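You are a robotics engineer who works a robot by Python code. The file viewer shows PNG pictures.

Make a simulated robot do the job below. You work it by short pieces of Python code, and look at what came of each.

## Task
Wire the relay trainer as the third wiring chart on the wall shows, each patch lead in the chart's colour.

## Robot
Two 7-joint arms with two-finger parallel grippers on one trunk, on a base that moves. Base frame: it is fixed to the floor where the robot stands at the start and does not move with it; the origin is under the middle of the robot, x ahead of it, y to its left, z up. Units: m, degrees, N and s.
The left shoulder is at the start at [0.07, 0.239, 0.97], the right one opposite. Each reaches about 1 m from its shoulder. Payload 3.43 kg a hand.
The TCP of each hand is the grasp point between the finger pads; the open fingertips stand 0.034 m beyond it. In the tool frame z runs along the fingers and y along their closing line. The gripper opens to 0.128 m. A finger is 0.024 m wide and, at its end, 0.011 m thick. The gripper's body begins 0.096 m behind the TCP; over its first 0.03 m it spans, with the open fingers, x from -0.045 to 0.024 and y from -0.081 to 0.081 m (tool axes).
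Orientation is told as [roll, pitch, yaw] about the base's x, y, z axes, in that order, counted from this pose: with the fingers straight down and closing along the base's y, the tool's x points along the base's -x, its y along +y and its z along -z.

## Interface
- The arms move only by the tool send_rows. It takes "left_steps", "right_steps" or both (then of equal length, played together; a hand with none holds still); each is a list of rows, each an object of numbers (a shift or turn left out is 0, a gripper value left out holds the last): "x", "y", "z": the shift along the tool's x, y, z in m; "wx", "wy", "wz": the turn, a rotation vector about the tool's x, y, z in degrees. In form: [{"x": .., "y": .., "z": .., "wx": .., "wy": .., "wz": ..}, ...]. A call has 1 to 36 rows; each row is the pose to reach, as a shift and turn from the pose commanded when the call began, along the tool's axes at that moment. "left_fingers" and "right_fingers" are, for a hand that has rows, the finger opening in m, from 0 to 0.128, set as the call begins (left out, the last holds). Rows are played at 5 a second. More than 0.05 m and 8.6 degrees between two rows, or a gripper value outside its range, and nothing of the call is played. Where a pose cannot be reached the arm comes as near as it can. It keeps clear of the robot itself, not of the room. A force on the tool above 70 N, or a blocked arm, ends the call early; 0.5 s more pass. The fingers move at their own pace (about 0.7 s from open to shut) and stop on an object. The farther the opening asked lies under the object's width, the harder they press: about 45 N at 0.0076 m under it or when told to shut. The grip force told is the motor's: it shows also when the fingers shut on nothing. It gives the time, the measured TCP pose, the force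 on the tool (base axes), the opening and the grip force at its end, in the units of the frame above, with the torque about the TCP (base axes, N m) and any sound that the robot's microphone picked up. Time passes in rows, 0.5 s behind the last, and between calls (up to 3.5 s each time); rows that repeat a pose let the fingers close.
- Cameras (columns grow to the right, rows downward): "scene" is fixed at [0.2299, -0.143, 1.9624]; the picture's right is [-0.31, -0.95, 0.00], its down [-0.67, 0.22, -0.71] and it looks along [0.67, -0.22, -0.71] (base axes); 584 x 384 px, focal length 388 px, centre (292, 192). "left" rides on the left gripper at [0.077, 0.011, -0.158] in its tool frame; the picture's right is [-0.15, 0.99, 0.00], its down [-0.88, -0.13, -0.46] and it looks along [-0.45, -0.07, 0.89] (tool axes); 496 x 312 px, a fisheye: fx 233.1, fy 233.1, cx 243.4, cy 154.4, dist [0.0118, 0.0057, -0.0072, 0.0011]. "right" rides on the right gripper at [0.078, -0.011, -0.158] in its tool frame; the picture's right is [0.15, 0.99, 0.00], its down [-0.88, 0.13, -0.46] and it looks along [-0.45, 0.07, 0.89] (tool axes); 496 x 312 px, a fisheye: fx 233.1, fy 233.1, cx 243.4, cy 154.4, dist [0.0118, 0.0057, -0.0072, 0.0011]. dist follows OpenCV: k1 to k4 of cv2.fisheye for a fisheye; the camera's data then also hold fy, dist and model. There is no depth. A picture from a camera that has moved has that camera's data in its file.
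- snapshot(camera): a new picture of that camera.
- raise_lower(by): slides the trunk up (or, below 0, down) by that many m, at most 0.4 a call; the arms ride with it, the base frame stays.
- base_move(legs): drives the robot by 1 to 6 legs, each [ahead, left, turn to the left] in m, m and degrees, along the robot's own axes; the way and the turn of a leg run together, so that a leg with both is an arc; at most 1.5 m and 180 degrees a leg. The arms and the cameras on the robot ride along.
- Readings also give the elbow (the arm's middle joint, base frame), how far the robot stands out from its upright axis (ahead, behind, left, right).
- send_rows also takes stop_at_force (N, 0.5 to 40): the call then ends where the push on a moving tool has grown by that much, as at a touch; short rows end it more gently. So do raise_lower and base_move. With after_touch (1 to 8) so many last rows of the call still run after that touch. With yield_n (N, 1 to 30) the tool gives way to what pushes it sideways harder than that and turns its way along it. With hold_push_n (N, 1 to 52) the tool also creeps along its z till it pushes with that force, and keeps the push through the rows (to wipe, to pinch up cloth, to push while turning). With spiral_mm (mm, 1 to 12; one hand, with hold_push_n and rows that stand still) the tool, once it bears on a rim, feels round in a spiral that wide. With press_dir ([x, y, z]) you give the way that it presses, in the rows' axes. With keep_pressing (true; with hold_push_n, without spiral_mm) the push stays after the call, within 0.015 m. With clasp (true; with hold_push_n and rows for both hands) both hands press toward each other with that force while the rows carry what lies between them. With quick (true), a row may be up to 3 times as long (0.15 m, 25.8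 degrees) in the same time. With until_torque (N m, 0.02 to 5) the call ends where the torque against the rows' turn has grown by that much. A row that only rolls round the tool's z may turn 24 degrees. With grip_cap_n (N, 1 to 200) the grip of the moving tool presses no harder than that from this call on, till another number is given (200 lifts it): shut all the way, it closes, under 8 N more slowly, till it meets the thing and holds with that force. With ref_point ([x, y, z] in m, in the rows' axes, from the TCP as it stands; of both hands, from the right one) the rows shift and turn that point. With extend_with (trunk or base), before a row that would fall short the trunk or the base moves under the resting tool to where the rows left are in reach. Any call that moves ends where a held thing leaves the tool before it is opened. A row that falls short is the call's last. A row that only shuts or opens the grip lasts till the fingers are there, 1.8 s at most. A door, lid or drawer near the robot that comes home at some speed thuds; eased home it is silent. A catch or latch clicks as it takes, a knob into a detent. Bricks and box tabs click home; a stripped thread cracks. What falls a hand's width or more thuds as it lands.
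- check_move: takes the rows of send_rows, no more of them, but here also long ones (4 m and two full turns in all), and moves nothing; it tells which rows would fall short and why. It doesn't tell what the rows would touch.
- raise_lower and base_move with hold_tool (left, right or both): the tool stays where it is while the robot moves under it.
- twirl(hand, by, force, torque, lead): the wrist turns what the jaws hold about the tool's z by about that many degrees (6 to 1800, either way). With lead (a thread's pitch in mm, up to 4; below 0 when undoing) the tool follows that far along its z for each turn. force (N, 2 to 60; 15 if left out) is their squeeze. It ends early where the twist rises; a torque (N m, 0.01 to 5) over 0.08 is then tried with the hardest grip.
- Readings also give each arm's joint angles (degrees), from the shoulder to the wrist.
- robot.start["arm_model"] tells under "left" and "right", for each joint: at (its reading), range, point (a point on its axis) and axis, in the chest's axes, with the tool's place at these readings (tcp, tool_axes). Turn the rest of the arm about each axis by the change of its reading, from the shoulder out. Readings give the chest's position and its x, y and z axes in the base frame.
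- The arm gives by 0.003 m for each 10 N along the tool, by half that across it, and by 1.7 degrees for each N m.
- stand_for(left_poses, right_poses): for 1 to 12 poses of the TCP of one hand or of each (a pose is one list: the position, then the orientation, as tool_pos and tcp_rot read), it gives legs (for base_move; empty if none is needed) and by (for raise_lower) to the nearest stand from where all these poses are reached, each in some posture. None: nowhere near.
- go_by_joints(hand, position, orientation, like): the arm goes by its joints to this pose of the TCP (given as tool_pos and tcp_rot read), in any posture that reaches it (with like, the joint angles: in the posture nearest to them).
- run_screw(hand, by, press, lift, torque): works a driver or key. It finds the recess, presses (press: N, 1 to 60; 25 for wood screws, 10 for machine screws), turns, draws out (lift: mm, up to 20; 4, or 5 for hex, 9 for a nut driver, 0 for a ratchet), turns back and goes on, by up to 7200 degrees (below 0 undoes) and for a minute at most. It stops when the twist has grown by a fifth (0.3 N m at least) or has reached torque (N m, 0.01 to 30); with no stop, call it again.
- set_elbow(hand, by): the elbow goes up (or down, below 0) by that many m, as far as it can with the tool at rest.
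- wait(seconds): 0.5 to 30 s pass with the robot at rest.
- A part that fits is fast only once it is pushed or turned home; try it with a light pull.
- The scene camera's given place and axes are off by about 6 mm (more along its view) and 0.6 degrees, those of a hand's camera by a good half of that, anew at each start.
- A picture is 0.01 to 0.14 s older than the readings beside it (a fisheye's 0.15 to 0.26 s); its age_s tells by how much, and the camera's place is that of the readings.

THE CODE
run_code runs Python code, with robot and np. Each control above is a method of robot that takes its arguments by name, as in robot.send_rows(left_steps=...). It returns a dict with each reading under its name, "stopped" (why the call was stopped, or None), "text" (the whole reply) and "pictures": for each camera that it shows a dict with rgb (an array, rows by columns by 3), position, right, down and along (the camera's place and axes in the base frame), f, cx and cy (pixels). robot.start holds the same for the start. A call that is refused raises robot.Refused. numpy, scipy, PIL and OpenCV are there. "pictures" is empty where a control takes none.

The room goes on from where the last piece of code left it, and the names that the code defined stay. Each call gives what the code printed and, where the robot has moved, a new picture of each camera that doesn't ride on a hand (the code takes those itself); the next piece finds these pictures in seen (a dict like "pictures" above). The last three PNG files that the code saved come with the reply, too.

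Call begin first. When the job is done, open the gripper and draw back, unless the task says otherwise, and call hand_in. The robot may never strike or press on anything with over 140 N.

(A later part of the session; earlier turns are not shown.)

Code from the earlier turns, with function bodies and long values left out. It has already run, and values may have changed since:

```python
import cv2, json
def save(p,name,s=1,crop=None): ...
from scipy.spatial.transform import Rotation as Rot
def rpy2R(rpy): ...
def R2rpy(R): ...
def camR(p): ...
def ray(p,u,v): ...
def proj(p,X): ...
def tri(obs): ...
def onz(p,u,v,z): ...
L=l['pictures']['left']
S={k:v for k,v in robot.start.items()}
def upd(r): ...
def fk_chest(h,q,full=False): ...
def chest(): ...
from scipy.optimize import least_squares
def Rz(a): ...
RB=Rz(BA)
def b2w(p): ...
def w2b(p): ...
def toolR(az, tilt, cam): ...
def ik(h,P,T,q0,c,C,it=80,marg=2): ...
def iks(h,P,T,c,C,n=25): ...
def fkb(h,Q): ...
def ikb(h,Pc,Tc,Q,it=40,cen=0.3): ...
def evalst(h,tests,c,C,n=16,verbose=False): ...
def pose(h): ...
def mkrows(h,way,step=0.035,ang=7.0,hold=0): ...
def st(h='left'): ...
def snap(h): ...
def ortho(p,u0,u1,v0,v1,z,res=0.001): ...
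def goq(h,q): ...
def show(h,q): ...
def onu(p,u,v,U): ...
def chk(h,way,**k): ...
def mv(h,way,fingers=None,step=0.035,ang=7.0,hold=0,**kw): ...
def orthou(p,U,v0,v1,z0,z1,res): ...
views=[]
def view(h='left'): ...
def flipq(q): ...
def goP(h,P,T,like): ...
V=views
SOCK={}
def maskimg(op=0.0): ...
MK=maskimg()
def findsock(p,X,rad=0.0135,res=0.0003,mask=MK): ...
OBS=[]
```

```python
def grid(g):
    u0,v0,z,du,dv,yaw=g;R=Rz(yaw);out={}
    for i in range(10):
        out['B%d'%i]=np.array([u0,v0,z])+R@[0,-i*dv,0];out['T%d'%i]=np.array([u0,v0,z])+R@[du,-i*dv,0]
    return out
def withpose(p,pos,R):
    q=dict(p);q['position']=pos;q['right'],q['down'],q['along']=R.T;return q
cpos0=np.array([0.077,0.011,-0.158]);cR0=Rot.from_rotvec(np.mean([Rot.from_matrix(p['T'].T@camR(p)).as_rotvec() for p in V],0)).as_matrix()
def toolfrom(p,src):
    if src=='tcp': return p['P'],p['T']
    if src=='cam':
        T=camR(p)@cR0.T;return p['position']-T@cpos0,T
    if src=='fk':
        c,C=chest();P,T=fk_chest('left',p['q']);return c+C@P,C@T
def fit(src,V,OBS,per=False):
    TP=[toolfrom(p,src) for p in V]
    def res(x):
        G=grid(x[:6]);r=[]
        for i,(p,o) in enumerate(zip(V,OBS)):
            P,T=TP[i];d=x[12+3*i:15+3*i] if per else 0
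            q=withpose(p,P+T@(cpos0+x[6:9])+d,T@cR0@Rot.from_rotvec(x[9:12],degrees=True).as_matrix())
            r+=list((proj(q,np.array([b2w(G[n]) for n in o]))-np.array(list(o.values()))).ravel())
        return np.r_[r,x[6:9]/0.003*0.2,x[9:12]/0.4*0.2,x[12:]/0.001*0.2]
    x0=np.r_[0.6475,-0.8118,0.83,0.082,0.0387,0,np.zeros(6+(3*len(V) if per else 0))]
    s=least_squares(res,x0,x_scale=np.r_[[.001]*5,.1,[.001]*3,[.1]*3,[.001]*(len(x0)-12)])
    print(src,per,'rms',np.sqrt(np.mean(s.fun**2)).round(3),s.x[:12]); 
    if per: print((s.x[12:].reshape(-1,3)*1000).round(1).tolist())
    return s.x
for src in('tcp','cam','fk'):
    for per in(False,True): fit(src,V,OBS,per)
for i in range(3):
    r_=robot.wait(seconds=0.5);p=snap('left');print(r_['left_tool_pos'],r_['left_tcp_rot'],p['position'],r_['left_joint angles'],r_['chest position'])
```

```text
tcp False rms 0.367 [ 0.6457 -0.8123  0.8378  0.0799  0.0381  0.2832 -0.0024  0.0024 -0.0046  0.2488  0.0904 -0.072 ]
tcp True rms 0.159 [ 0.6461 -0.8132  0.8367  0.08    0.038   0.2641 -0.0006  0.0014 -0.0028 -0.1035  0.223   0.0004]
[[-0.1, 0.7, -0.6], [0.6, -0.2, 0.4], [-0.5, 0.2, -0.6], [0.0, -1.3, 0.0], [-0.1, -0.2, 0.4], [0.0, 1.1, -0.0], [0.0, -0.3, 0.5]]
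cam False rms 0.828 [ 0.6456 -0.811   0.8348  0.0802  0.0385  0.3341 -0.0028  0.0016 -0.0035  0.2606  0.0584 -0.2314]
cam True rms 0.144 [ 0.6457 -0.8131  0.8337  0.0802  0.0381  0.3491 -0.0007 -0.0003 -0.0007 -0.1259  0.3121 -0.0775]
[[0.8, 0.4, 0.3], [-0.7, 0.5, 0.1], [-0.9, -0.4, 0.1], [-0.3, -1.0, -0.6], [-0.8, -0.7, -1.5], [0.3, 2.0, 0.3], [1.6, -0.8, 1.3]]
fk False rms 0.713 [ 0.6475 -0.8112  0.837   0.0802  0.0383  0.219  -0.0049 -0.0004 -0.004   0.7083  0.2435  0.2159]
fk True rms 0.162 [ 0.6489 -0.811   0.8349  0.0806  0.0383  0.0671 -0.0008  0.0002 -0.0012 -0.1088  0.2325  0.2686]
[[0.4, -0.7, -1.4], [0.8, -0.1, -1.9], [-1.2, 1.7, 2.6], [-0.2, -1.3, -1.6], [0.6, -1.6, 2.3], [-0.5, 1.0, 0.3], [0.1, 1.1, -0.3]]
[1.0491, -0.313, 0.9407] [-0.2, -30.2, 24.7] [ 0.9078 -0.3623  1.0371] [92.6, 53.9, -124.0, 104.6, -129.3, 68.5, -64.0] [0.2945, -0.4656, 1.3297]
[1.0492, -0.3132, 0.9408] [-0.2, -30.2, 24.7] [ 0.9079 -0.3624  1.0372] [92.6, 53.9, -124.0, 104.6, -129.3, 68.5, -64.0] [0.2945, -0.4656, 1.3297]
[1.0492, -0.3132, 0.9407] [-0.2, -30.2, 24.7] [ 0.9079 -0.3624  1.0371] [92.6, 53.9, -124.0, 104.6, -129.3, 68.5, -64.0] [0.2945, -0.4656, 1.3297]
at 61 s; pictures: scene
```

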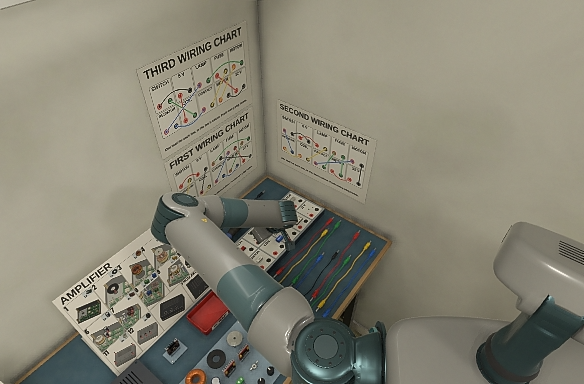

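```python
xc=fit('tcp',V,OBS,True)
CP=cpos0+np.array([-0.0012,0.0017,-0.0035]);CR=cR0@Rot.from_rotvec([0.0,0.18,-0.02],degrees=True).as_matrix()
def fit2(V,OBS,sig=0.0006):
    def res(x):
        G=grid([x[0],x[1],x[2],0.08,0.038,x[3]]);r=[]
        for i,(p,o) in enumerate(zip(V,OBS)):
            P,T=p['P'],p['T'];d=x[10+6*i:13+6*i];w=x[13+6*i:16+6*i]
            q=withpose(p,P+T@(cpos0+x[4:7])+d,Rot.from_rotvec(w,degrees=True).as_matrix()@T@cR0@Rot.from_rotvec(x[7:10],degrees=True).as_matrix())
            r+=list((proj(q,np.array([b2w(G[n]) for n in o]))-np.array(list(o.values()))).ravel()/0.15)+list(d/sig)+list(w/0.1)
        return np.r_[r,x[4:7]/0.003,x[7:10]/0.3]
    x0=np.r_[0.646,-0.813,0.836,0.25,np.zeros(6+6*len(V))]
    s=least_squares(res,x0,x_scale=np.r_[[.001]*3,.1,[.001]*3,[.1]*3,([.001]*3+[.1]*3)*len(V)])
    cov=np.linalg.inv(s.jac.T@s.jac);print(s.x[:10],'\n sd',np.sqrt(np.diag(cov))[:10],np.sqrt(np.mean(s.fun**2)))
    return s.x
xc=fit2(V,OBS)
def setcal(xc):
    global SOCK,CP,CR
    SOCK=grid([xc[0],xc[1],xc[2],0.08,0.038,xc[3]]);CP=cpos0+xc[4:7];CR=cR0@Rot.from_rotvec(xc[7:10],degrees=True).as_matrix()
setcal(xc)
def cal(p): return withpose(p,p['P']+p['T']@CP,p['T']@CR)
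VC=[withpose(p,p['P']+p['T']@CP+xc[10+6*i:13+6*i],Rot.from_rotvec(xc[13+6*i:16+6*i],degrees=True).as_matrix()@p['T']@CR) for i,p in enumerate(V)]
for n,ob in {'red R':[(0,616,118),(1,750,128),(2,400,77),(3,259,93),(4,121,46),(5,210,68)],'yel R':[(0,637,180),(1,735,188),(2,421,127),(3,332,94)],'blk rear R':[(0,269,170),(4,372,304),(5,548,293)],'blk rear L':[(1,217,238),(4,682,263),(5,860,172),(6,608,289)]}.items():
    X,e=tri([(VC[i],u/2-.25,v/2-.25) for i,u,v in ob]);print(n,w2b(X),np.array(e))
ims=[ortho(VC[i],0.56,0.62,-1.19,-1.07,0.812,0.0002) for i in(0,3,4,5)]
save(np.vstack([np.hstack(ims[:2]),np.hstack(ims[2:])]),'a.png')
save(ortho(VC[3],0.33,0.80,-1.22,-0.55,0.812,0.0005),'b.png')
```

```text
tcp True rms 0.159 [ 0.6461 -0.8132  0.8367  0.08    0.038   0.2641 -0.0006  0.0014 -0.0028 -0.1035  0.223   0.0004]
[[-0.1, 0.7, -0.6], [0.6, -0.2, 0.4], [-0.5, 0.2, -0.6], [0.0, -1.3, 0.0], [-0.1, -0.2, 0.4], [0.0, 1.1, -0.0], [0.0, -0.3, 0.5]]
[ 0.6461 -0.8132  0.8369  0.2114 -0.0003  0.0015 -0.0028 -0.1431  0.2323  0.0332] 
 sd [0.0007 0.0006 0.0011 0.0917 0.0004 0.0005 0.0012 0.0583 0.0723 0.0801] 0.4831802868652106
red R [ 0.5853 -1.1526  0.8117] [0.0009 0.0013 0.0009 0.0008 0.0019 0.0004]
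yel R [ 0.5688 -1.0957  0.8083] [0.0012 0.0017 0.0019 0.0015]
blk rear R [ 0.8962 -1.1041  0.81  ] [0.0001 0.0005 0.0006]
blk rear L [ 0.9056 -0.8004  0.8058] [0.0029 0.0005 0.0024 0.0012]
at 61 s; pictures: a.png, b.png
```

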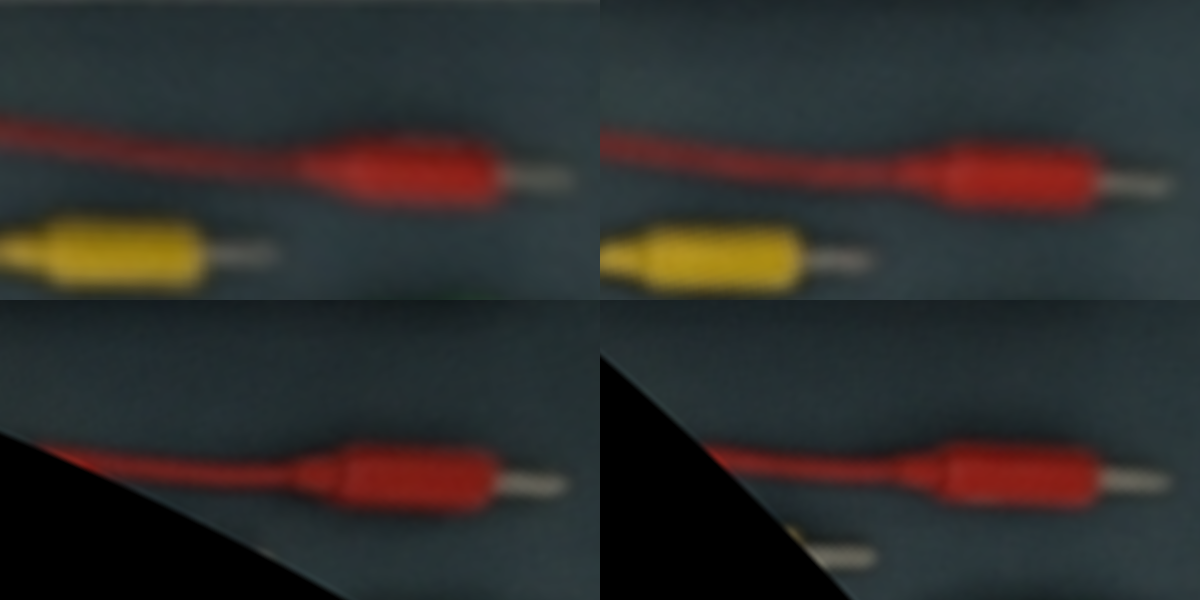

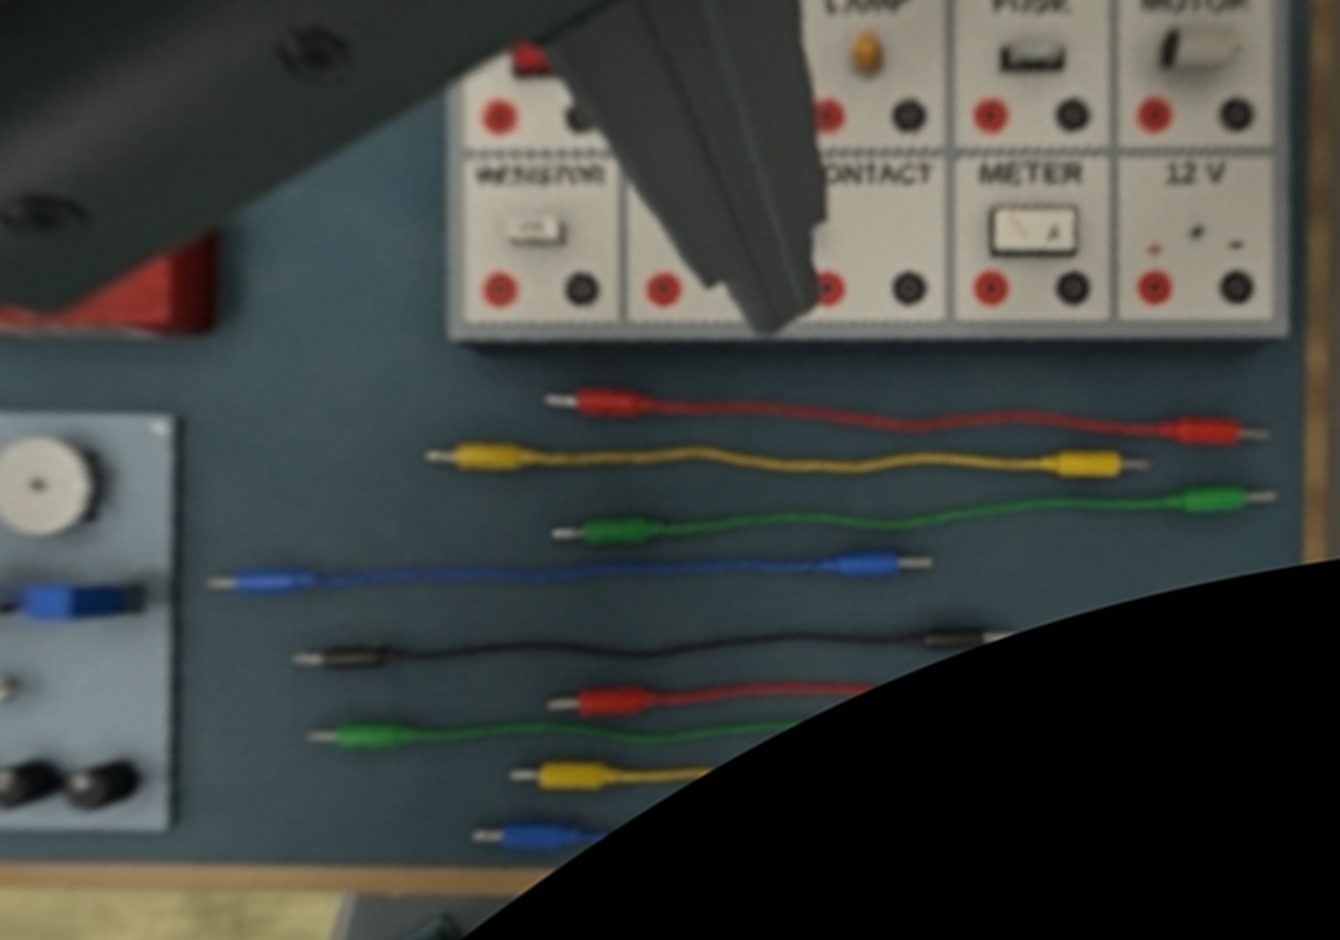

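```python
ZT=0.806; ZP=ZT+0.006
def azv(az): return np.array([np.cos(np.radians(az)),np.sin(np.radians(az)),0.])
CORN=np.array([-0.012,0,0.034])
def grasp_pose(front,az,th=45,back=0.021,h=0.0):
    # front: bench u,v of the body's front face; fingertip corner goes 'back' behind it, h above the bench
    T=toolR(az,th,'up');c=np.array([front[0],front[1],ZT+h])-back*azv(az)
    return b2w(c)-T@CORN,T
def go(way,h='left',**k):
    tx=chk(h,way,step=k.get('step',0.035),ang=k.get('ang',7.0))['text']
    if 'every row' not in tx: print('CHECK:',tx); raise RuntimeError('unreachable')
    r=mv(h,way,**k)
    if r.get('stopped'): print('STOPPED',r['stopped'])
    return r
P,T=grasp_pose((0.551,-1.172),-89,h=0.05)
go([(b2w([0.62,-0.95,1.0]),toolR(20,0,'down')),(b2w([0.56,-1.05,0.97]),toolR(-90,25,'up')),(P,T)],fingers=0.026,hold=2);st()
p=cal(view());save(p,'l.png',2)
def gridimg(p,u,v,z,r=0.05,res=0.0002,marks=()):
    im=ortho(p,u-r,u+r,v-r,v+r,z,res).copy()
    im=np.clip(im.astype(float)*1.5,0,255).astype(np.uint8)
    f=lambda a,b:(int(round((v+r-b)/res)),int(round((u+r-a)/res)))
    stp=0.01 if r<0.08 else 0.05
    for a in np.arange(np.ceil((u-r)/stp)*stp,u+r,stp):
        cv2.line(im,(0,f(a,v)[1]),(8,f(a,v)[1]),(255,255,255),1);cv2.putText(im,'%.2f'%a,(10,f(a,v)[1]+4),0,0.35,(255,255,255),1)
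    for b in np.arange(np.ceil((v-r)/stp)*stp,v+r,stp):
        cv2.line(im,(f(u,b)[0],0),(f(u,b)[0],8),(255,255,255),1);cv2.putText(im,'%.2f'%-b,(f(u,b)[0]-13,20),0,0.35,(255,255,255),1)
    for m in marks:
        for A,B in zip(m[:-1],m[1:]): cv2.line(im,f(*A[:2]),f(*B[:2]),(255,0,255),1,cv2.LINE_AA)
    return im
save(gridimg(p,0.55,-1.15,ZP),'a.png')
```

```text
left t 66.3 b [ 0.55   -1.1361  0.8871] rpy [0.3, 44.6, 126.3] F [0.8 0.3 0.4] op 0.0261 gf 0.1 q [71.0, 36.3, -101.1, 76.1, -125.9, 23.2, 33.9] el [ 0.58 -0.67  1.2 ] stop None
at 66 s; pictures: scene, l.png, a.png
```

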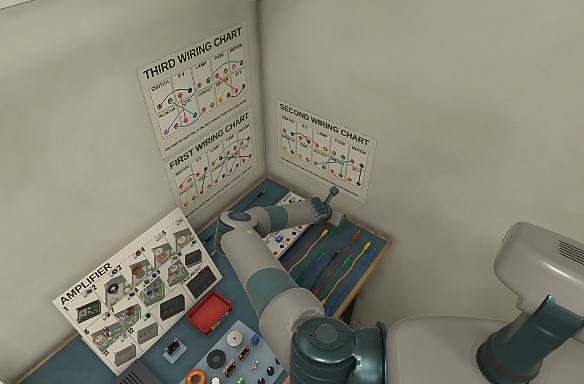

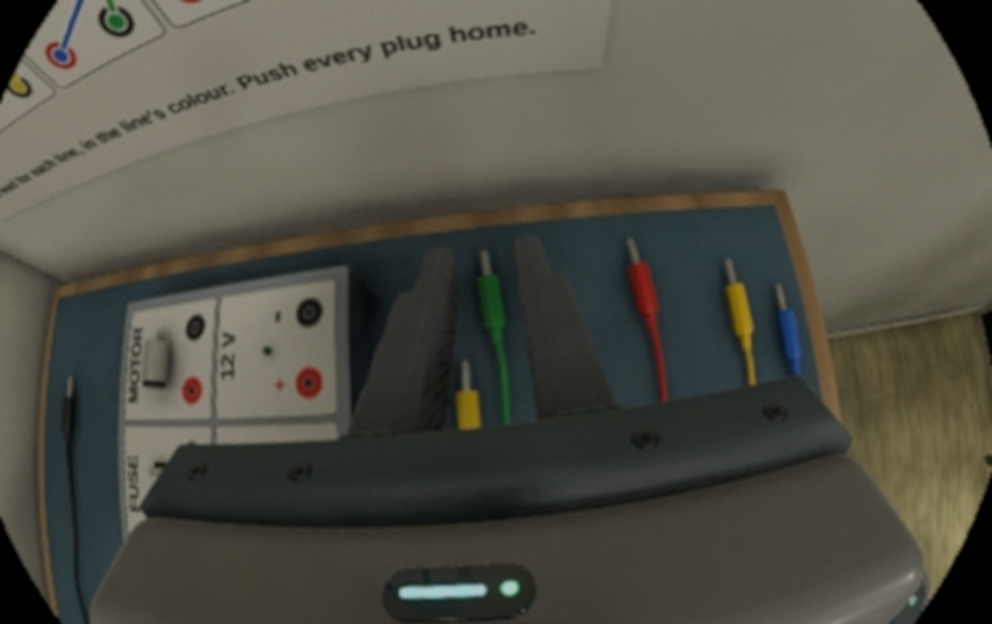

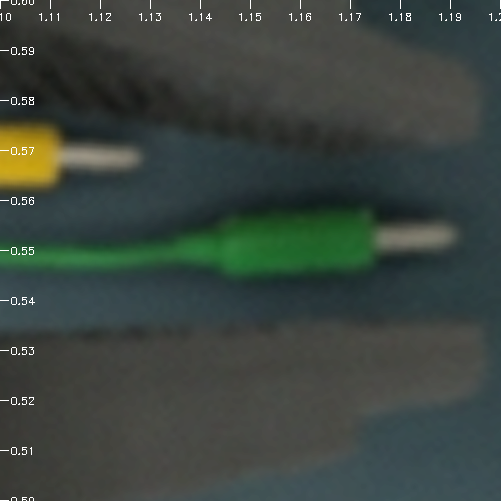

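```python
from scipy.optimize import minimize
from scipy.special import erf
def box(s,t,s0,s1,w,b=0.0012):
    return 0.25*(erf((s-s0)/b)-erf((s-s1)/b))*(erf((t+w)/b)-erf((t-w)/b))
def fitplug(p,u,v,az,z=None,search=0.008):
    z=ZP if z is None else z
    img=p['rgb'].astype(np.float32)
    s,t=np.meshgrid(np.arange(-0.040,0.022,0.0006),np.arange(-0.0105,0.0106,0.0006))
    A=np.stack([np.ones_like(s),box(s,t,-0.030,0,0.006)+box(s,t,-0.05,-0.030,0.0032),box(s,t,0,0.016,0.002),s,t],-1).reshape(-1,5)
    Ap=np.linalg.pinv(A)
    def cost(x):
        a=azv(x[2]*2);n=azv(x[2]*2+90)
        X=(np.array([x[0]/1000,x[1]/1000,z])+s[...,None]*a+t[...,None]*n)@RB.T
        uv=proj(p,X).astype(np.float32);I=cv2.remap(img,uv[...,0],uv[...,1],cv2.INTER_LINEAR).reshape(-1,3)
        co=Ap@I;r=I-A@co
        pen=0 if co[2].mean()>10 else 1
        return (r**2).sum()/((I-I.mean(0))**2).sum()+pen
    c=[(cost([u*1000+a,v*1000+b,az/2+d]),[u*1000+a,v*1000+b,az/2+d]) for a in np.arange(-search,search+1e-6,0.002)*1000 for b in np.arange(-search,search+1e-6,0.002)*1000 for d in(-5,0,5)]
    x0=np.array(min(c)[1])
    o=minimize(cost,x0,method='Nelder-Mead',options=dict(initial_simplex=np.vstack([x0,x0+np.eye(3)]),xatol=0.03,fatol=1e-4))
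    return o.x[0]/1000,o.x[1]/1000,o.x[2]*2,o.fun
def outline(u,v,az):
    a=azv(az);n=azv(az+90);o=np.array([u,v,0])
    return [[o+s*a+t*n for s,t in[(0,.006),(-.03,.006),(-.03,-.006),(0,-.006),(0,.006)]],[o,o+.016*a]]
f=fitplug(p,0.5525,-1.175,-87);print(f)
def rel(d,h='left',n=1,rot=None,hold=0,fingers=None,**kw):
    # relative move, d in bench axes
    P,T=pose(h);dt=T.T@b2w(d)
    rows=[dict(x=float(dt[0]*i/n),y=float(dt[1]*i/n),z=float(dt[2]*i/n)) for i in range(1,n+1)]
    rows+=[rows[-1]]*hold
    a={h+'_steps':rows}
    if fingers is not None:a[h+'_fingers']=float(fingers)
    return upd(robot.send_rows(**a,**kw))
def cornz(): P,T=pose('left');return w2b(P+T@CORN)
P,T=grasp_pose(f[:2],f[2],h=0.008)
go([(P,T)],fingers=0.022,step=0.015,hold=2);st();print(cornz())
r_=rel([0,0,-0.014],n=18,stop_at_force=3);print(r_['text']);print(cornz())
p=cal(view());save(p,'l.png',2)
```

```text
(np.float64(0.5520699969620589), np.float64(-1.1746699669064893), np.float64(-86.46080133487754), np.float64(0.20362647101363002))
left t 67.6 b [ 0.5498 -1.1385  0.846 ] rpy [-0.2, 45.3, 128.3] F [0.2 0.2 0.4] op 0.0221 gf 0.1 q [64.8, 34.1, -96.4, 71.5, -133.9, 22.5, 37.9] el [ 0.57 -0.67  1.16] stop None
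[ 0.5508 -1.1542  0.8136]
time_s: 71.9
left_tool_pos: [1.1048, -0.6169, 0.8313]
left_tcp_rot: [-0.2, 45.4, 128.4]
left_contact_force: [-0.2, -0.4, 0.0]
left_wrist_torque: [-0.02, 0.0, 0.0]
left_opening: 0.0221
left_finger_force: 0.2
left_joint angles: [64.2, 32.9, -97.7, 69.1, -134.4, 20.6, 38.7]
left_elbow: [0.8458, -0.2298, 1.1599]
right_tool_pos: [0.2624, -0.8928, 0.4836]
right_tcp_rot: [-11.3, -4.2, -17.1]
right_contact_force: [0.7, 0.1, -1.2]
right_wrist_torque: [0.02, 0.0, 0.01]
right_opening: 0.02
right_finger_force: 0.0
right_joint angles: [-30.2, 13.2, 0.0, 80.3, 0.2, -45.0, 0.0]
right_elbow: [0.0505, -0.7292, 0.9521]
left joints allow a turn about the tool's z of: [260.0, -220.0]
trunk travel left (down, up): [-0.811, 0.129]
robot x, y, heading: [0.2923, -0.4667, -24.5]
stands out: [0.842, 0.299, 0.523, 0.45]
chest position: [0.2941, -0.4666, 1.3293]
chest axes: [[0.9099, -0.4147, -0.0022], [0.4147, 0.9099, -0.0001], [0.002, -0.0008, 1.0]]
stopped in row 18 (left hand): the force on the tool changed by as much as was asked; the commanded pose now lies on the row's line, as far along as the tool got
[ 0.5522 -1.1548  0.7989]
at 72 s; pictures: scene, l.png
```

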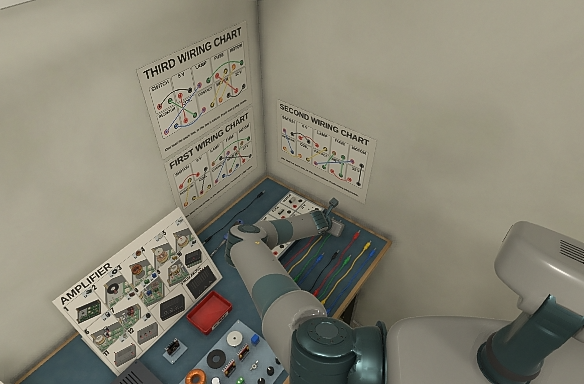

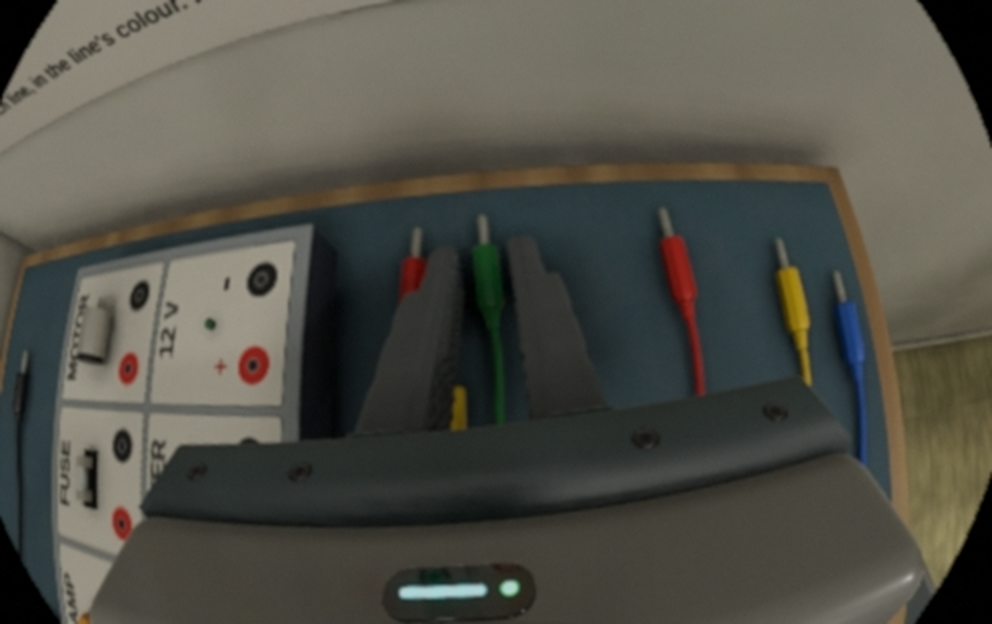

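```python
ptouch=p
def toolcam(rgb): 
    q=withpose(V[0],CP,CR);q['rgb']=rgb;return q
def orthoy(rgb,y,x0=-0.04,x1=0.04,z0=-0.03,z1=0.07,res=0.0002,gain=1.8):
    Zz,Xx=np.meshgrid(np.arange(z0,z1,res),np.arange(x1,x0,-res))
    uv=proj(toolcam(rgb),np.stack([Xx,np.full_like(Xx,y),Zz],-1)).astype(np.float32)
    im=np.clip(cv2.remap(rgb,uv[...,0],uv[...,1],cv2.INTER_CUBIC)*gain,0,255).astype(np.uint8)
    for x in(-0.012,0,0.012): cv2.line(im,(0,int((x1-x)/res)),(im.shape[1],int((x1-x)/res)),(255,0,255),1)
    for z in(0,0.034): cv2.line(im,(int((z-z0)/res),0),(int((z-z0)/res),im.shape[0]),(255,0,255),1)
    return im
save(np.hstack([orthoy(L['rgb'],-0.064),orthoy(L['rgb'],0.064)]),'a.png')
for z in(0.800,0.804,0.808,0.812,0.816):
    print(z,np.array(fitplug(ptouch,0.552,-1.175,-87,z)),np.array(fitplug(VC[3],0.552,-1.175,-87,z)),np.array(fitplug(VC[5],0.552,-1.175,-87,z)))
for n in('B9','B8','T9','T8'):
    f_=findsock(ptouch,SOCK[n]);print(n,None if f_ is None else f_[0]-SOCK[n])
```

```text
0.8 [  0.5525  -1.1775 -87.7967   0.1203] [  0.5521  -1.1788 -86.5071   0.1468] [  0.5508  -1.1826 -86.8827   0.1589]
0.804 [  0.5522  -1.1754 -87.9576   0.1282] [  0.5518  -1.1767 -86.5271   0.1507] [  0.5512  -1.1795 -86.9151   0.1764]
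0.808 [  0.5518  -1.1733 -88.1019   0.1372] [  0.5516  -1.1744 -86.5291   0.1553] [  0.5515  -1.1763 -86.9785   0.1969]
0.812 [  0.5515  -1.1713 -88.2638   0.1475] [  0.5513  -1.1723 -86.6034   0.161 ] [  0.5519  -1.1731 -86.9488   0.2197]
0.816 [  0.5512  -1.1694 -88.3421   0.1595] [  0.551   -1.1701 -86.4193   0.1673] [  0.5523  -1.1699 -86.8598   0.2445]
B9 [-0.0009  0.0018  0.    ]
B8 [-0.001   0.0016  0.    ]
T9 [-0.0015  0.0018  0.    ]
T8 [-0.0015  0.0014  0.    ]
at 72 s; pictures: a.png
```

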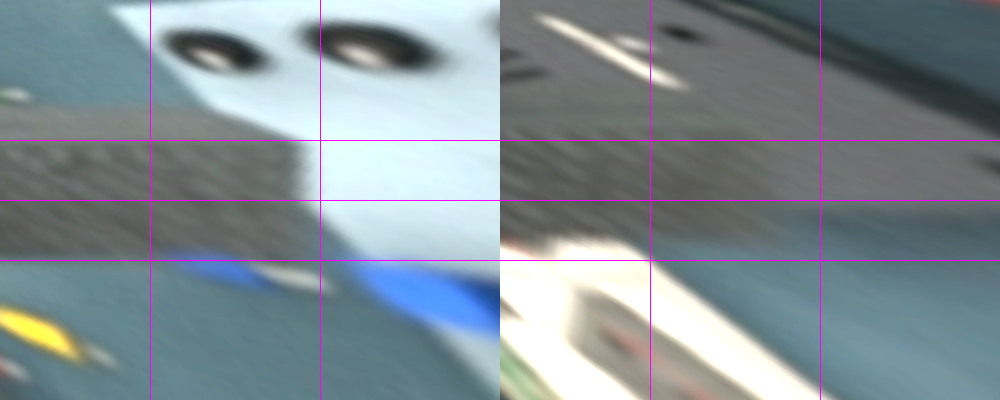

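```python
r_=rel([0,0,0.0003],n=1,hold=4,fingers=0.0);st()
pg=cal(view())
rel([0,0,0.03],n=4,hold=2);st()
p=cal(view())
def crop(p,box=(183,70,303,190),s=4,gain=1.5):
    im=p['rgb'][box[1]:box[3],box[0]:box[2]]
    return np.clip(cv2.resize(im,None,fx=s,fy=s,interpolation=cv2.INTER_CUBIC).astype(float)*gain,0,255).astype(np.uint8)
save(np.hstack([crop(pg),crop(p)]),'a.png')
```

```text
left t 73.2 b [ 0.5511 -1.1388  0.8319] rpy [-0.2, 45.4, 128.5] F [-0.8  1.5  1.2] op 0.0097 gf 45.3 q [64.2, 32.8, -97.7, 69.1, -134.3, 20.7, 38.7] el [ 0.56 -0.67  1.16] stop None
left t 75.4 b [ 0.5498 -1.1384  0.8619] rpy [-0.2, 45.4, 128.5] F [ 0.2  0.7 -1.8] op 0.0097 gf 44.5 q [66.0, 35.0, -96.6, 73.7, -133.8, 23.9, 38.6] el [ 0.57 -0.67  1.18] stop None
at 75 s; pictures: scene, a.png
```

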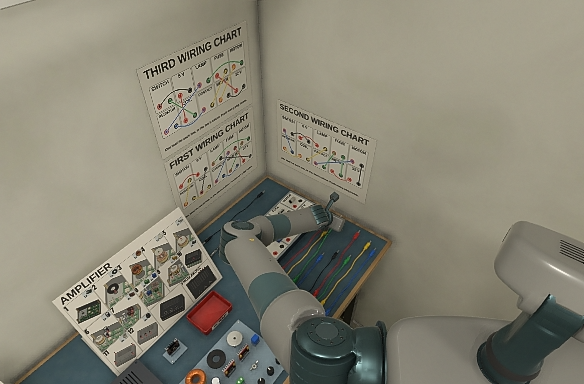

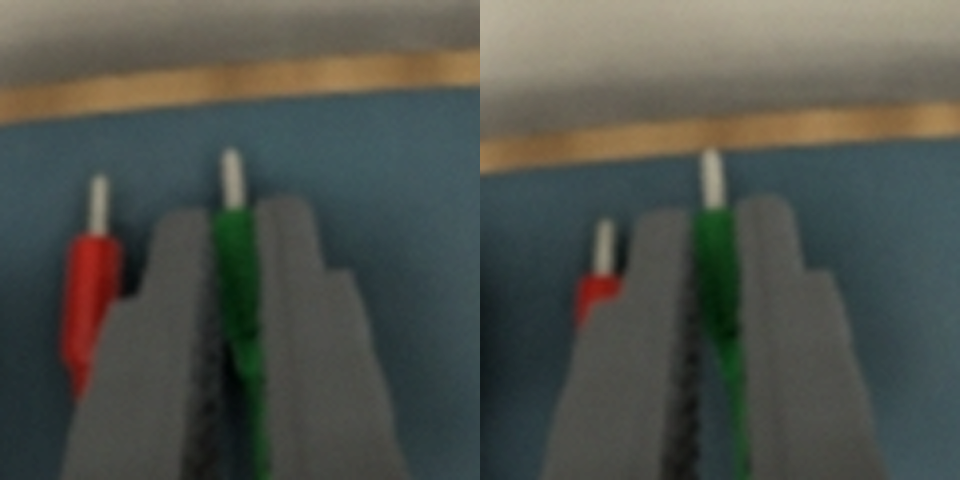

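```python
ZAX=0.810
tipw=onz(pg,240.4,106.9,ZAX);tipT=pg['T'].T@(tipw-pg['P']);print(tipT)
thg=np.degrees(np.arccos(-pg['T'][2,2]));print(thg)
def tip(): P,T=pose('left');return w2b(P+T@tipT)
def tp(b,T): return (b2w(b)-T@tipT,T)
def insT(az): return toolR(az,90-thg,'down')
s=SOCK['T5']
way=[tp([0.56,-1.12,0.90],toolR(-87,35,'up')),tp([0.62,-1.03,0.89],toolR(35,5,'down')),tp([0.69,-1.0,0.875],toolR(0,35,'down')),tp(s+[0,0,0.025],insT(-10))]
go(way,step=0.02,ang=6,hold=2);st();print(tip())
p=cal(view());save(p,'l.png',2)
```

```text
[0.0187 0.0018 0.0502]
45.400344224314566
left t 81.6 b [ 0.7063 -1.0023  0.9131] rpy [0.1, -44.6, 24.6] F [-0.8  0.4 -0.4] op 0.0097 gf 45.0 q [85.5, 32.6, -125.1, 78.7, -135.3, 67.6, -58.7] el [ 0.58 -0.7   1.28] stop None
[ 0.7282 -1.0044  0.8643]
at 82 s; pictures: scene, l.png
```

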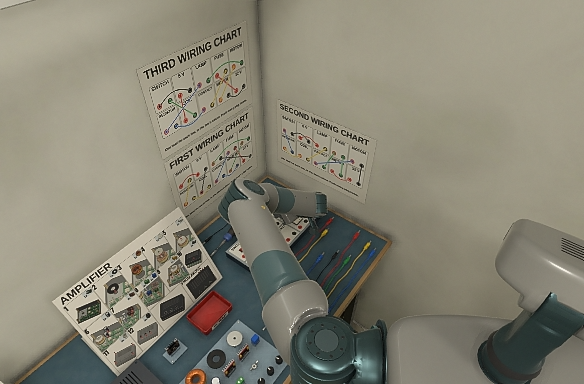

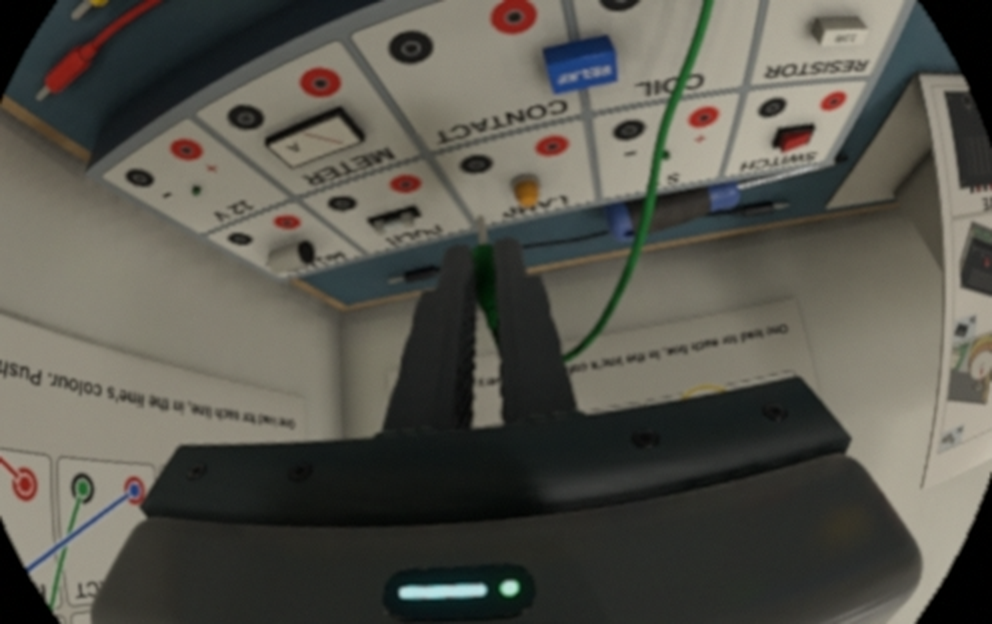

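```python
USED=set()
MK2=np.zeros((312,496),np.uint8)
cv2.fillPoly(MK2,[np.array([(0,312),(60,255),(85,218),(188,212),(208,140),(219,118),(236,118),(236,103),(246,103),(246,115),(263,115),(276,136),(292,202),(402,185),(430,215),(470,280),(496,312)],np.int32)],1)
def locate(p,verbose=True,mask=None):
    o={}
    for n,X in SOCK.items():
        if n in USED: continue
        try: f=findsock(p,X,mask=MK2 if mask is None else mask)
        except Exception: f=None
        if f is not None and 0.0072<f[1]<0.0086 and np.linalg.norm(f[0]-X)<0.007: o[n]=proj(p,b2w(f[0]))
    if len(o)<2:
        print('few sockets',list(o));return p
    X=np.array([b2w(SOCK[n]) for n in o]);U=np.array(list(o.values()));R=camR(p)
    mk=lambda x:withpose(p,p['position']+x[:3]/1000,Rot.from_rotvec(x[3:],degrees=True).as_matrix()@R)
    s=least_squares(lambda x:np.r_[(proj(mk(x),X)-U).ravel()/0.2,x[:3]/1.0,x[3:]/0.12],np.zeros(6),loss='soft_l1')
    if verbose: print('locate n',len(o),'shift mm',w2b(s.x[:3]).round(1),'rot',s.x[3:].round(2),'rms px',(np.sqrt(np.mean(s.fun[:-6]**2))*0.2).round(2))
    q=mk(s.x);q['obs']=o;return q
def tipcam(p): return w2b(p['position']+camR(p)@(CR.T@(tipT-CP)))
pl=locate(p);print(tipcam(pl)-s)
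d=s+[0,0,0.005]-tipcam(pl)
rel(d,n=4,hold=2)
p=cal(view());pl=locate(p);print(tipcam(pl)-s,tip()-s)
def cropm(p,pts,box=(203,70,283,140),sc=7,gain=1.6):
    im=crop(p,box,sc,gain).copy()
    for X in pts:
        uv=(proj(p,b2w(X))-box[:2]+0.5)*sc-0.5;cv2.drawMarker(im,tuple(int(round(a)) for a in uv),(255,0,255),cv2.MARKER_CROSS,7,1)
    return im
save(cropm(pl,[s,tipcam(pl)]),'a.png')
```

```text
locate n 15 shift mm [ 0.4 -0.6  0.6] rot [0.04 0.08 0.36] rms px 0.07
[ 0.002  -0.0008  0.0277]
locate n 14 shift mm [-0.7 -1.1  0.9] rot [ 0.11 -0.    0.15] rms px 0.08
[0.0003 0.0002 0.004 ] [0.0008 0.0006 0.003 ]
at 83 s; pictures: scene, a.png
```

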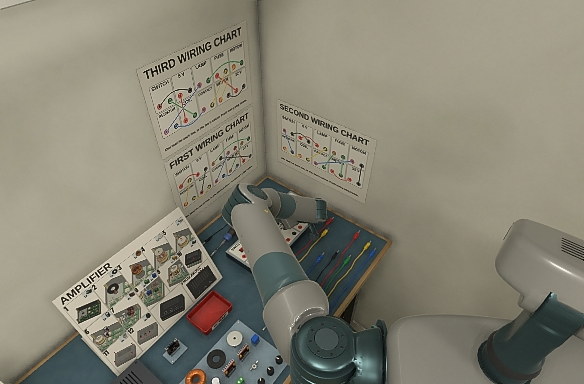

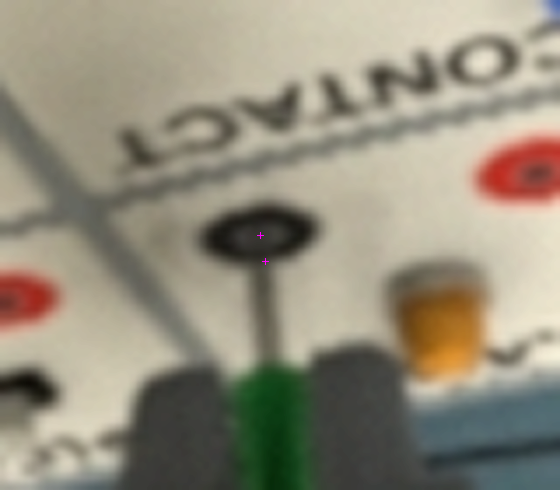

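```python
r_=rel([-0.0002,-0.0001,-0.012],n=16,stop_at_force=4);st();print(r_['text'].splitlines()[-1])
p=cal(view());pl=locate(p);print(tipcam(pl)-s,tip()-s)
save(cropm(pl,[s,tipcam(pl)]),'a.png')
```

```text
left t 85.3 b [ 0.7044 -1.0013  0.8865] rpy [0.0, -44.7, 24.6] F [ 0.5 -0.2  1.8] op 0.0097 gf 45.1 q [82.8, 31.4, -125.1, 76.2, -136.8, 66.3, -57.4] el [ 0.58 -0.71  1.27] stop stopped in row 9 (left hand): the force on the tool changed by as much as was asked; the commanded pose now lies on the row's line, as far along as the tool got
stopped in row 9 (left hand): the force on the tool changed by as much as was asked; the commanded pose now lies on the row's line, as far along as the tool got
locate n 15 shift mm [-0.4 -0.6 -0.2] rot [ 0.17 -0.06  0.19] rms px 0.08
[-0.0004 -0.0004  0.001 ] [-0.0004 -0.0006  0.0008]
at 85 s; pictures: scene, a.png
```

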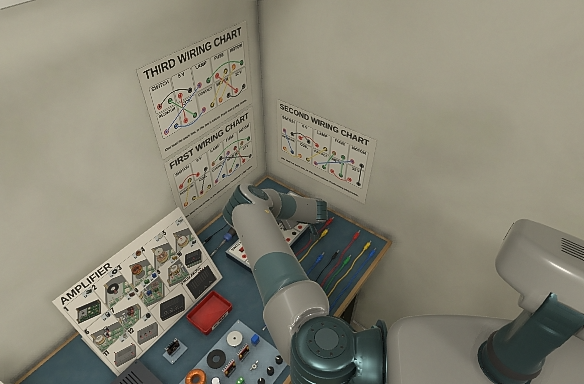

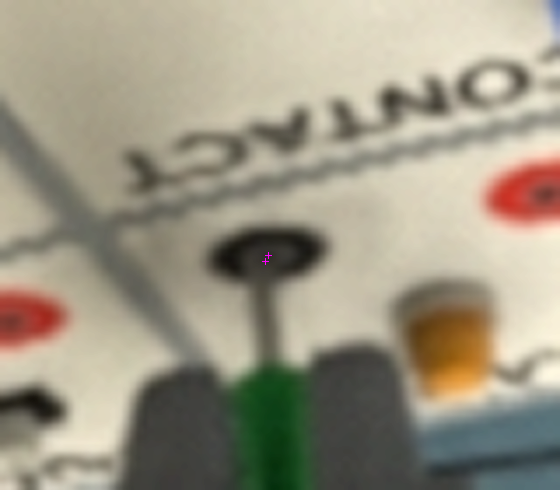

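```python
def spiral(F=15,mm=4,n=2):
    P,T=pose('left');d=T.T@np.array([0,0,-1.])
    r=upd(robot.send_rows(left_steps=[dict(x=0.,y=0.,z=0.)]*n,hold_push_n=F,spiral_mm=mm,press_dir=[float(a) for a in d]))
    return r
r_=spiral();print(r_['text']);st()
p=cal(view());pl=locate(p);print(tipcam(pl)-s,tip()-s)
save(cropm(pl,[s,tipcam(pl)]),'a.png')
```

```text
time_s: 92.1
left_tool_pos: [1.1477, -0.4164, 0.8692]
left_tcp_rot: [-0.1, -46.2, 24.8]
left_contact_force: [-2.3, -0.6, 4.4]
left_mean force: [-0.32, -0.2, 6.8]
left_wrist_torque: [0.02, 0.0, -0.01]
left_opening: 0.0097
left_finger_force: 44.9
left_joint angles: [80.6, 30.5, -125.4, 75.2, -139.6, 66.5, -55.0]
left_elbow: [0.8768, -0.2544, 1.2525]
right_tool_pos: [0.263, -0.8935, 0.4825]
right_tcp_rot: [-11.3, -4.2, -17.1]
right_contact_force: [-0.6, 0.2, 0.2]
right_mean force: [-0.03, 0.11, -0.03]
right_wrist_torque: [0.04, 0.0, -0.02]
right_opening: 0.02
right_finger_force: 0.0
right_joint angles: [-29.8, 13.1, 0.0, 79.4, 0.2, -44.5, -0.1]
right_elbow: [0.0551, -0.7252, 0.955]
left joints allow a turn about the tool's z of: [120.0, -250.0]
the left tool went since the first touch: [-0.0039, -0.0001, -0.0174]
trunk travel left (down, up): [-0.814, 0.126]
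robot x, y, heading: [0.2923, -0.4667, -24.5]
stands out: [0.791, 0.299, 0.522, 0.45]
chest position: [0.2938, -0.4676, 1.3336]
chest axes: [[0.9099, -0.4147, -0.0018], [0.4147, 0.9099, 0.0003], [0.0015, -0.001, 1.0]]
heard: snap
stopped in row 2 (left hand): it sank and bears again, or is held from two sides; the commanded pose is now the measured one
left t 92.1 b [ 0.7013 -0.9994  0.8692] rpy [-0.1, -46.2, 24.8] F [-2.2  0.8  4.4] op 0.0097 gf 44.9 q [80.6, 30.5, -125.4, 75.2, -139.6, 66.5, -55.0] el [ 0.57 -0.71  1.25] stop stopped in row 2 (left hand): it sank and bears again, or is held from two sides; the commanded pose is now the measured one
locate n 15 shift mm [-0.8  0.8 -1.1] rot [ 0.14 -0.25 -0.09] rms px 0.1
[-0.0027  0.0015 -0.016 ] [-0.0023  0.0011 -0.0159]
at 92 s; pictures: scene, a.png
```

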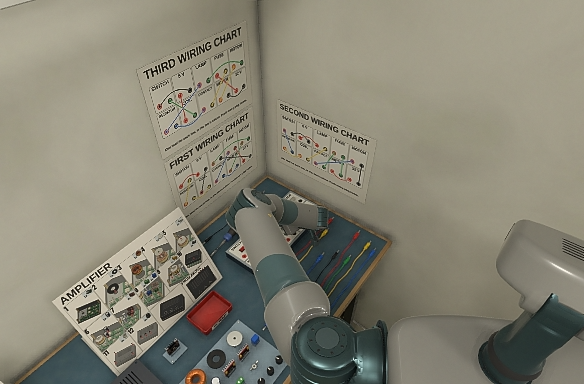

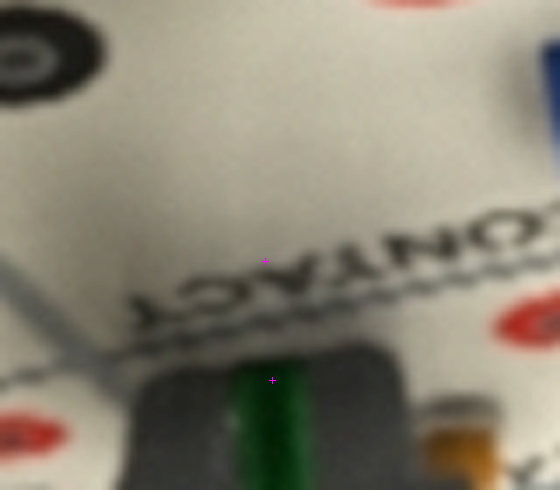

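```python
def mf(): 
    return w2b(S['left_mean force']).round(1)
r_=rel([0,0,0],hold=3);print(mf(),tip()-s)
for i in range(4):
    r_=rel([0,0,0.0006],hold=4);print(mf(),tip()-s,S['left_tcp_rot'],[l for l in r_['text'].splitlines() if 'heard' in l])
    if mf()[2]<-2: break
```

```text
[-2.3 -0.1  3.7] [-0.0023  0.0011 -0.0159]
[-2.6 -0.1  1.6] [-0.0024  0.0011 -0.0158] [-0.1, -45.9, 24.7] []
[-2.1 -1.4  0.4] [-0.0023  0.001  -0.0159] [-0.3, -46.0, 24.6] []
[-1.6 -2.6 -1.9] [-0.0024  0.001  -0.0159] [-0.4, -45.9, 24.7] []
[-0.9 -3.7 -3.7] [-0.0023  0.0011 -0.0159] [-0.5, -45.9, 24.7] []
at 97 s; pictures: scene
```

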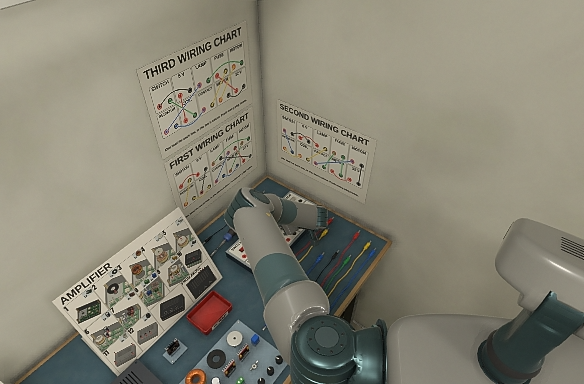

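```python
rel([0,0,-0.0014],hold=1)
rel([0,0,0],hold=3,fingers=0.022);st()
USED.add('T5')
P,T=pose('left')
go([(P-0.05*T[:,2],T),(P-0.09*T[:,2]+[0,0,0.02],T)],step=0.015,hold=2);st()
p=cal(view());save(p,'a.png',2)
go([(b2w([0.58,-0.95,1.02]),toolR(0,0,'down'))],hold=2);st()
p=cal(view());save(p,'b.png',2)
```

```text
left t 99.1 b [ 0.7006 -0.9983  0.8685] rpy [-0.3, -46.0, 24.8] F [ 0.2 -0.5  0.3] op 0.0216 gf 0.2 q [80.7, 30.7, -125.4, 75.5, -139.7, 66.3, -55.0] el [ 0.57 -0.71  1.25] stop None
left t 101.2 b [ 0.6375 -0.9854  0.9502] rpy [-0.3, -46.0, 24.8] F [-0.4 -0.2 -0.1] op 0.0216 gf 0.0 q [88.8, 33.5, -123.9, 94.2, -137.3, 79.7, -51.2] el [ 0.59 -0.7   1.31] stop None
left t 103.2 b [ 0.5804 -0.9499  1.0206] rpy [0.0, -0.3, 35.1] F [-0.2  0.3 -0.4] op 0.0216 gf 0.1 q [93.1, 45.2, -107.4, 89.7, -88.1, 74.8, -76.4] el [ 0.62 -0.62  1.35] stop None
at 103 s; pictures: scene, a.png, b.png
```

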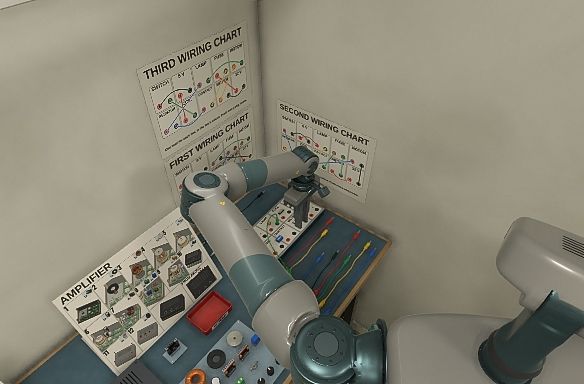

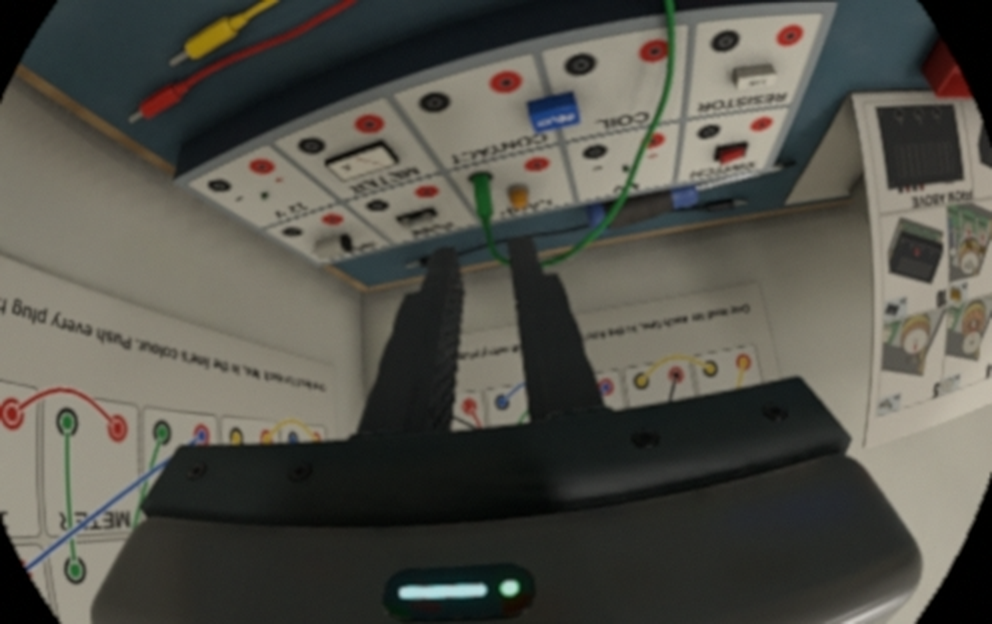

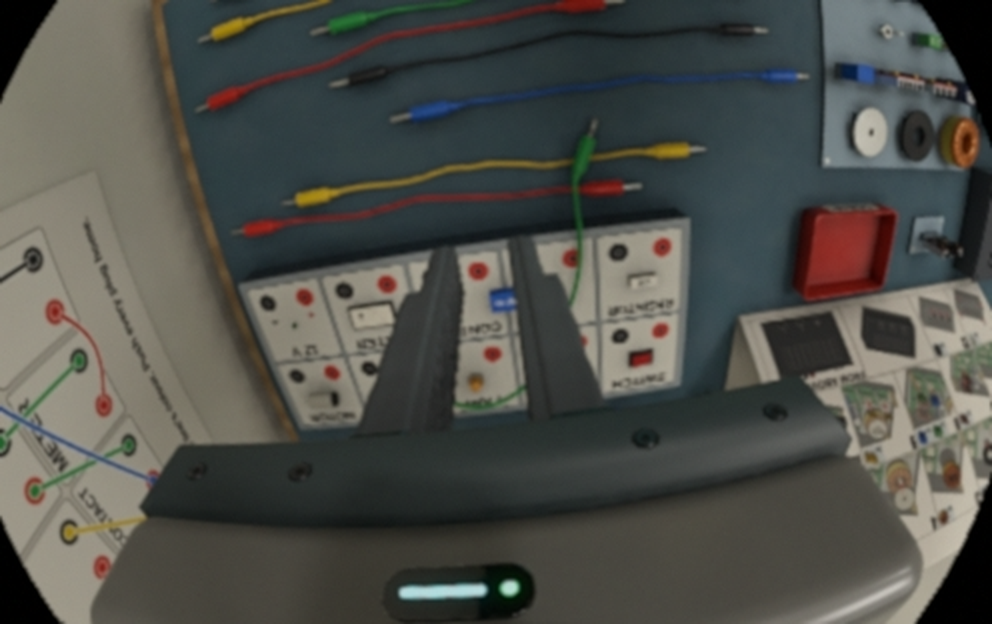

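```python
pv=[locate(p)]
print(w2b(onz(pv[0],585/2,155/2,0.815)))
go([(b2w([0.585,-0.94,0.93]),toolR(-130,15,'up'))],hold=2,fingers=0.05);st()
pv.append(locate(cal(view())));save(pv[-1],'a.png',2)
go([(b2w([0.60,-0.82,0.93]),toolR(170,15,'up'))],hold=2);st()
pv.append(locate(cal(view())));save(pv[-1],'b.png',2)
```

```text
locate n 11 shift mm [ 0.9 -0.5 -0.3] rot [ 0.06 -0.09 -0.12] rms px 0.11
[ 0.5696 -0.8679  0.815 ]
left t 105.4 b [ 0.5836 -0.9414  0.9298] rpy [0.3, 15.2, 85.0] F [ 0.2 -0.4 -0.9] op 0.0493 gf 0.1 q [81.9, 51.0, -104.8, 87.3, -84.6, 56.3, -37.3] el [ 0.63 -0.58  1.28] stop None
locate n 9 shift mm [-0.3  0.9  0.6] rot [ 0.08 -0.02 -0.62] rms px 0.06
left t 107.7 b [ 0.6007 -0.8185  0.9298] rpy [-0.3, 14.8, 25.0] F [ 0.3  0.  -0.1] op 0.0493 gf 0.0 q [81.5, 59.6, -104.9, 91.3, -79.6, 70.2, -102.8] el [ 0.64 -0.52  1.29] stop None
locate n 2 shift mm [-0.5 -0.9  0.3] rot [-0.09 -0.03  0.11] rms px 0.29
at 108 s; pictures: scene, a.png, b.png
```

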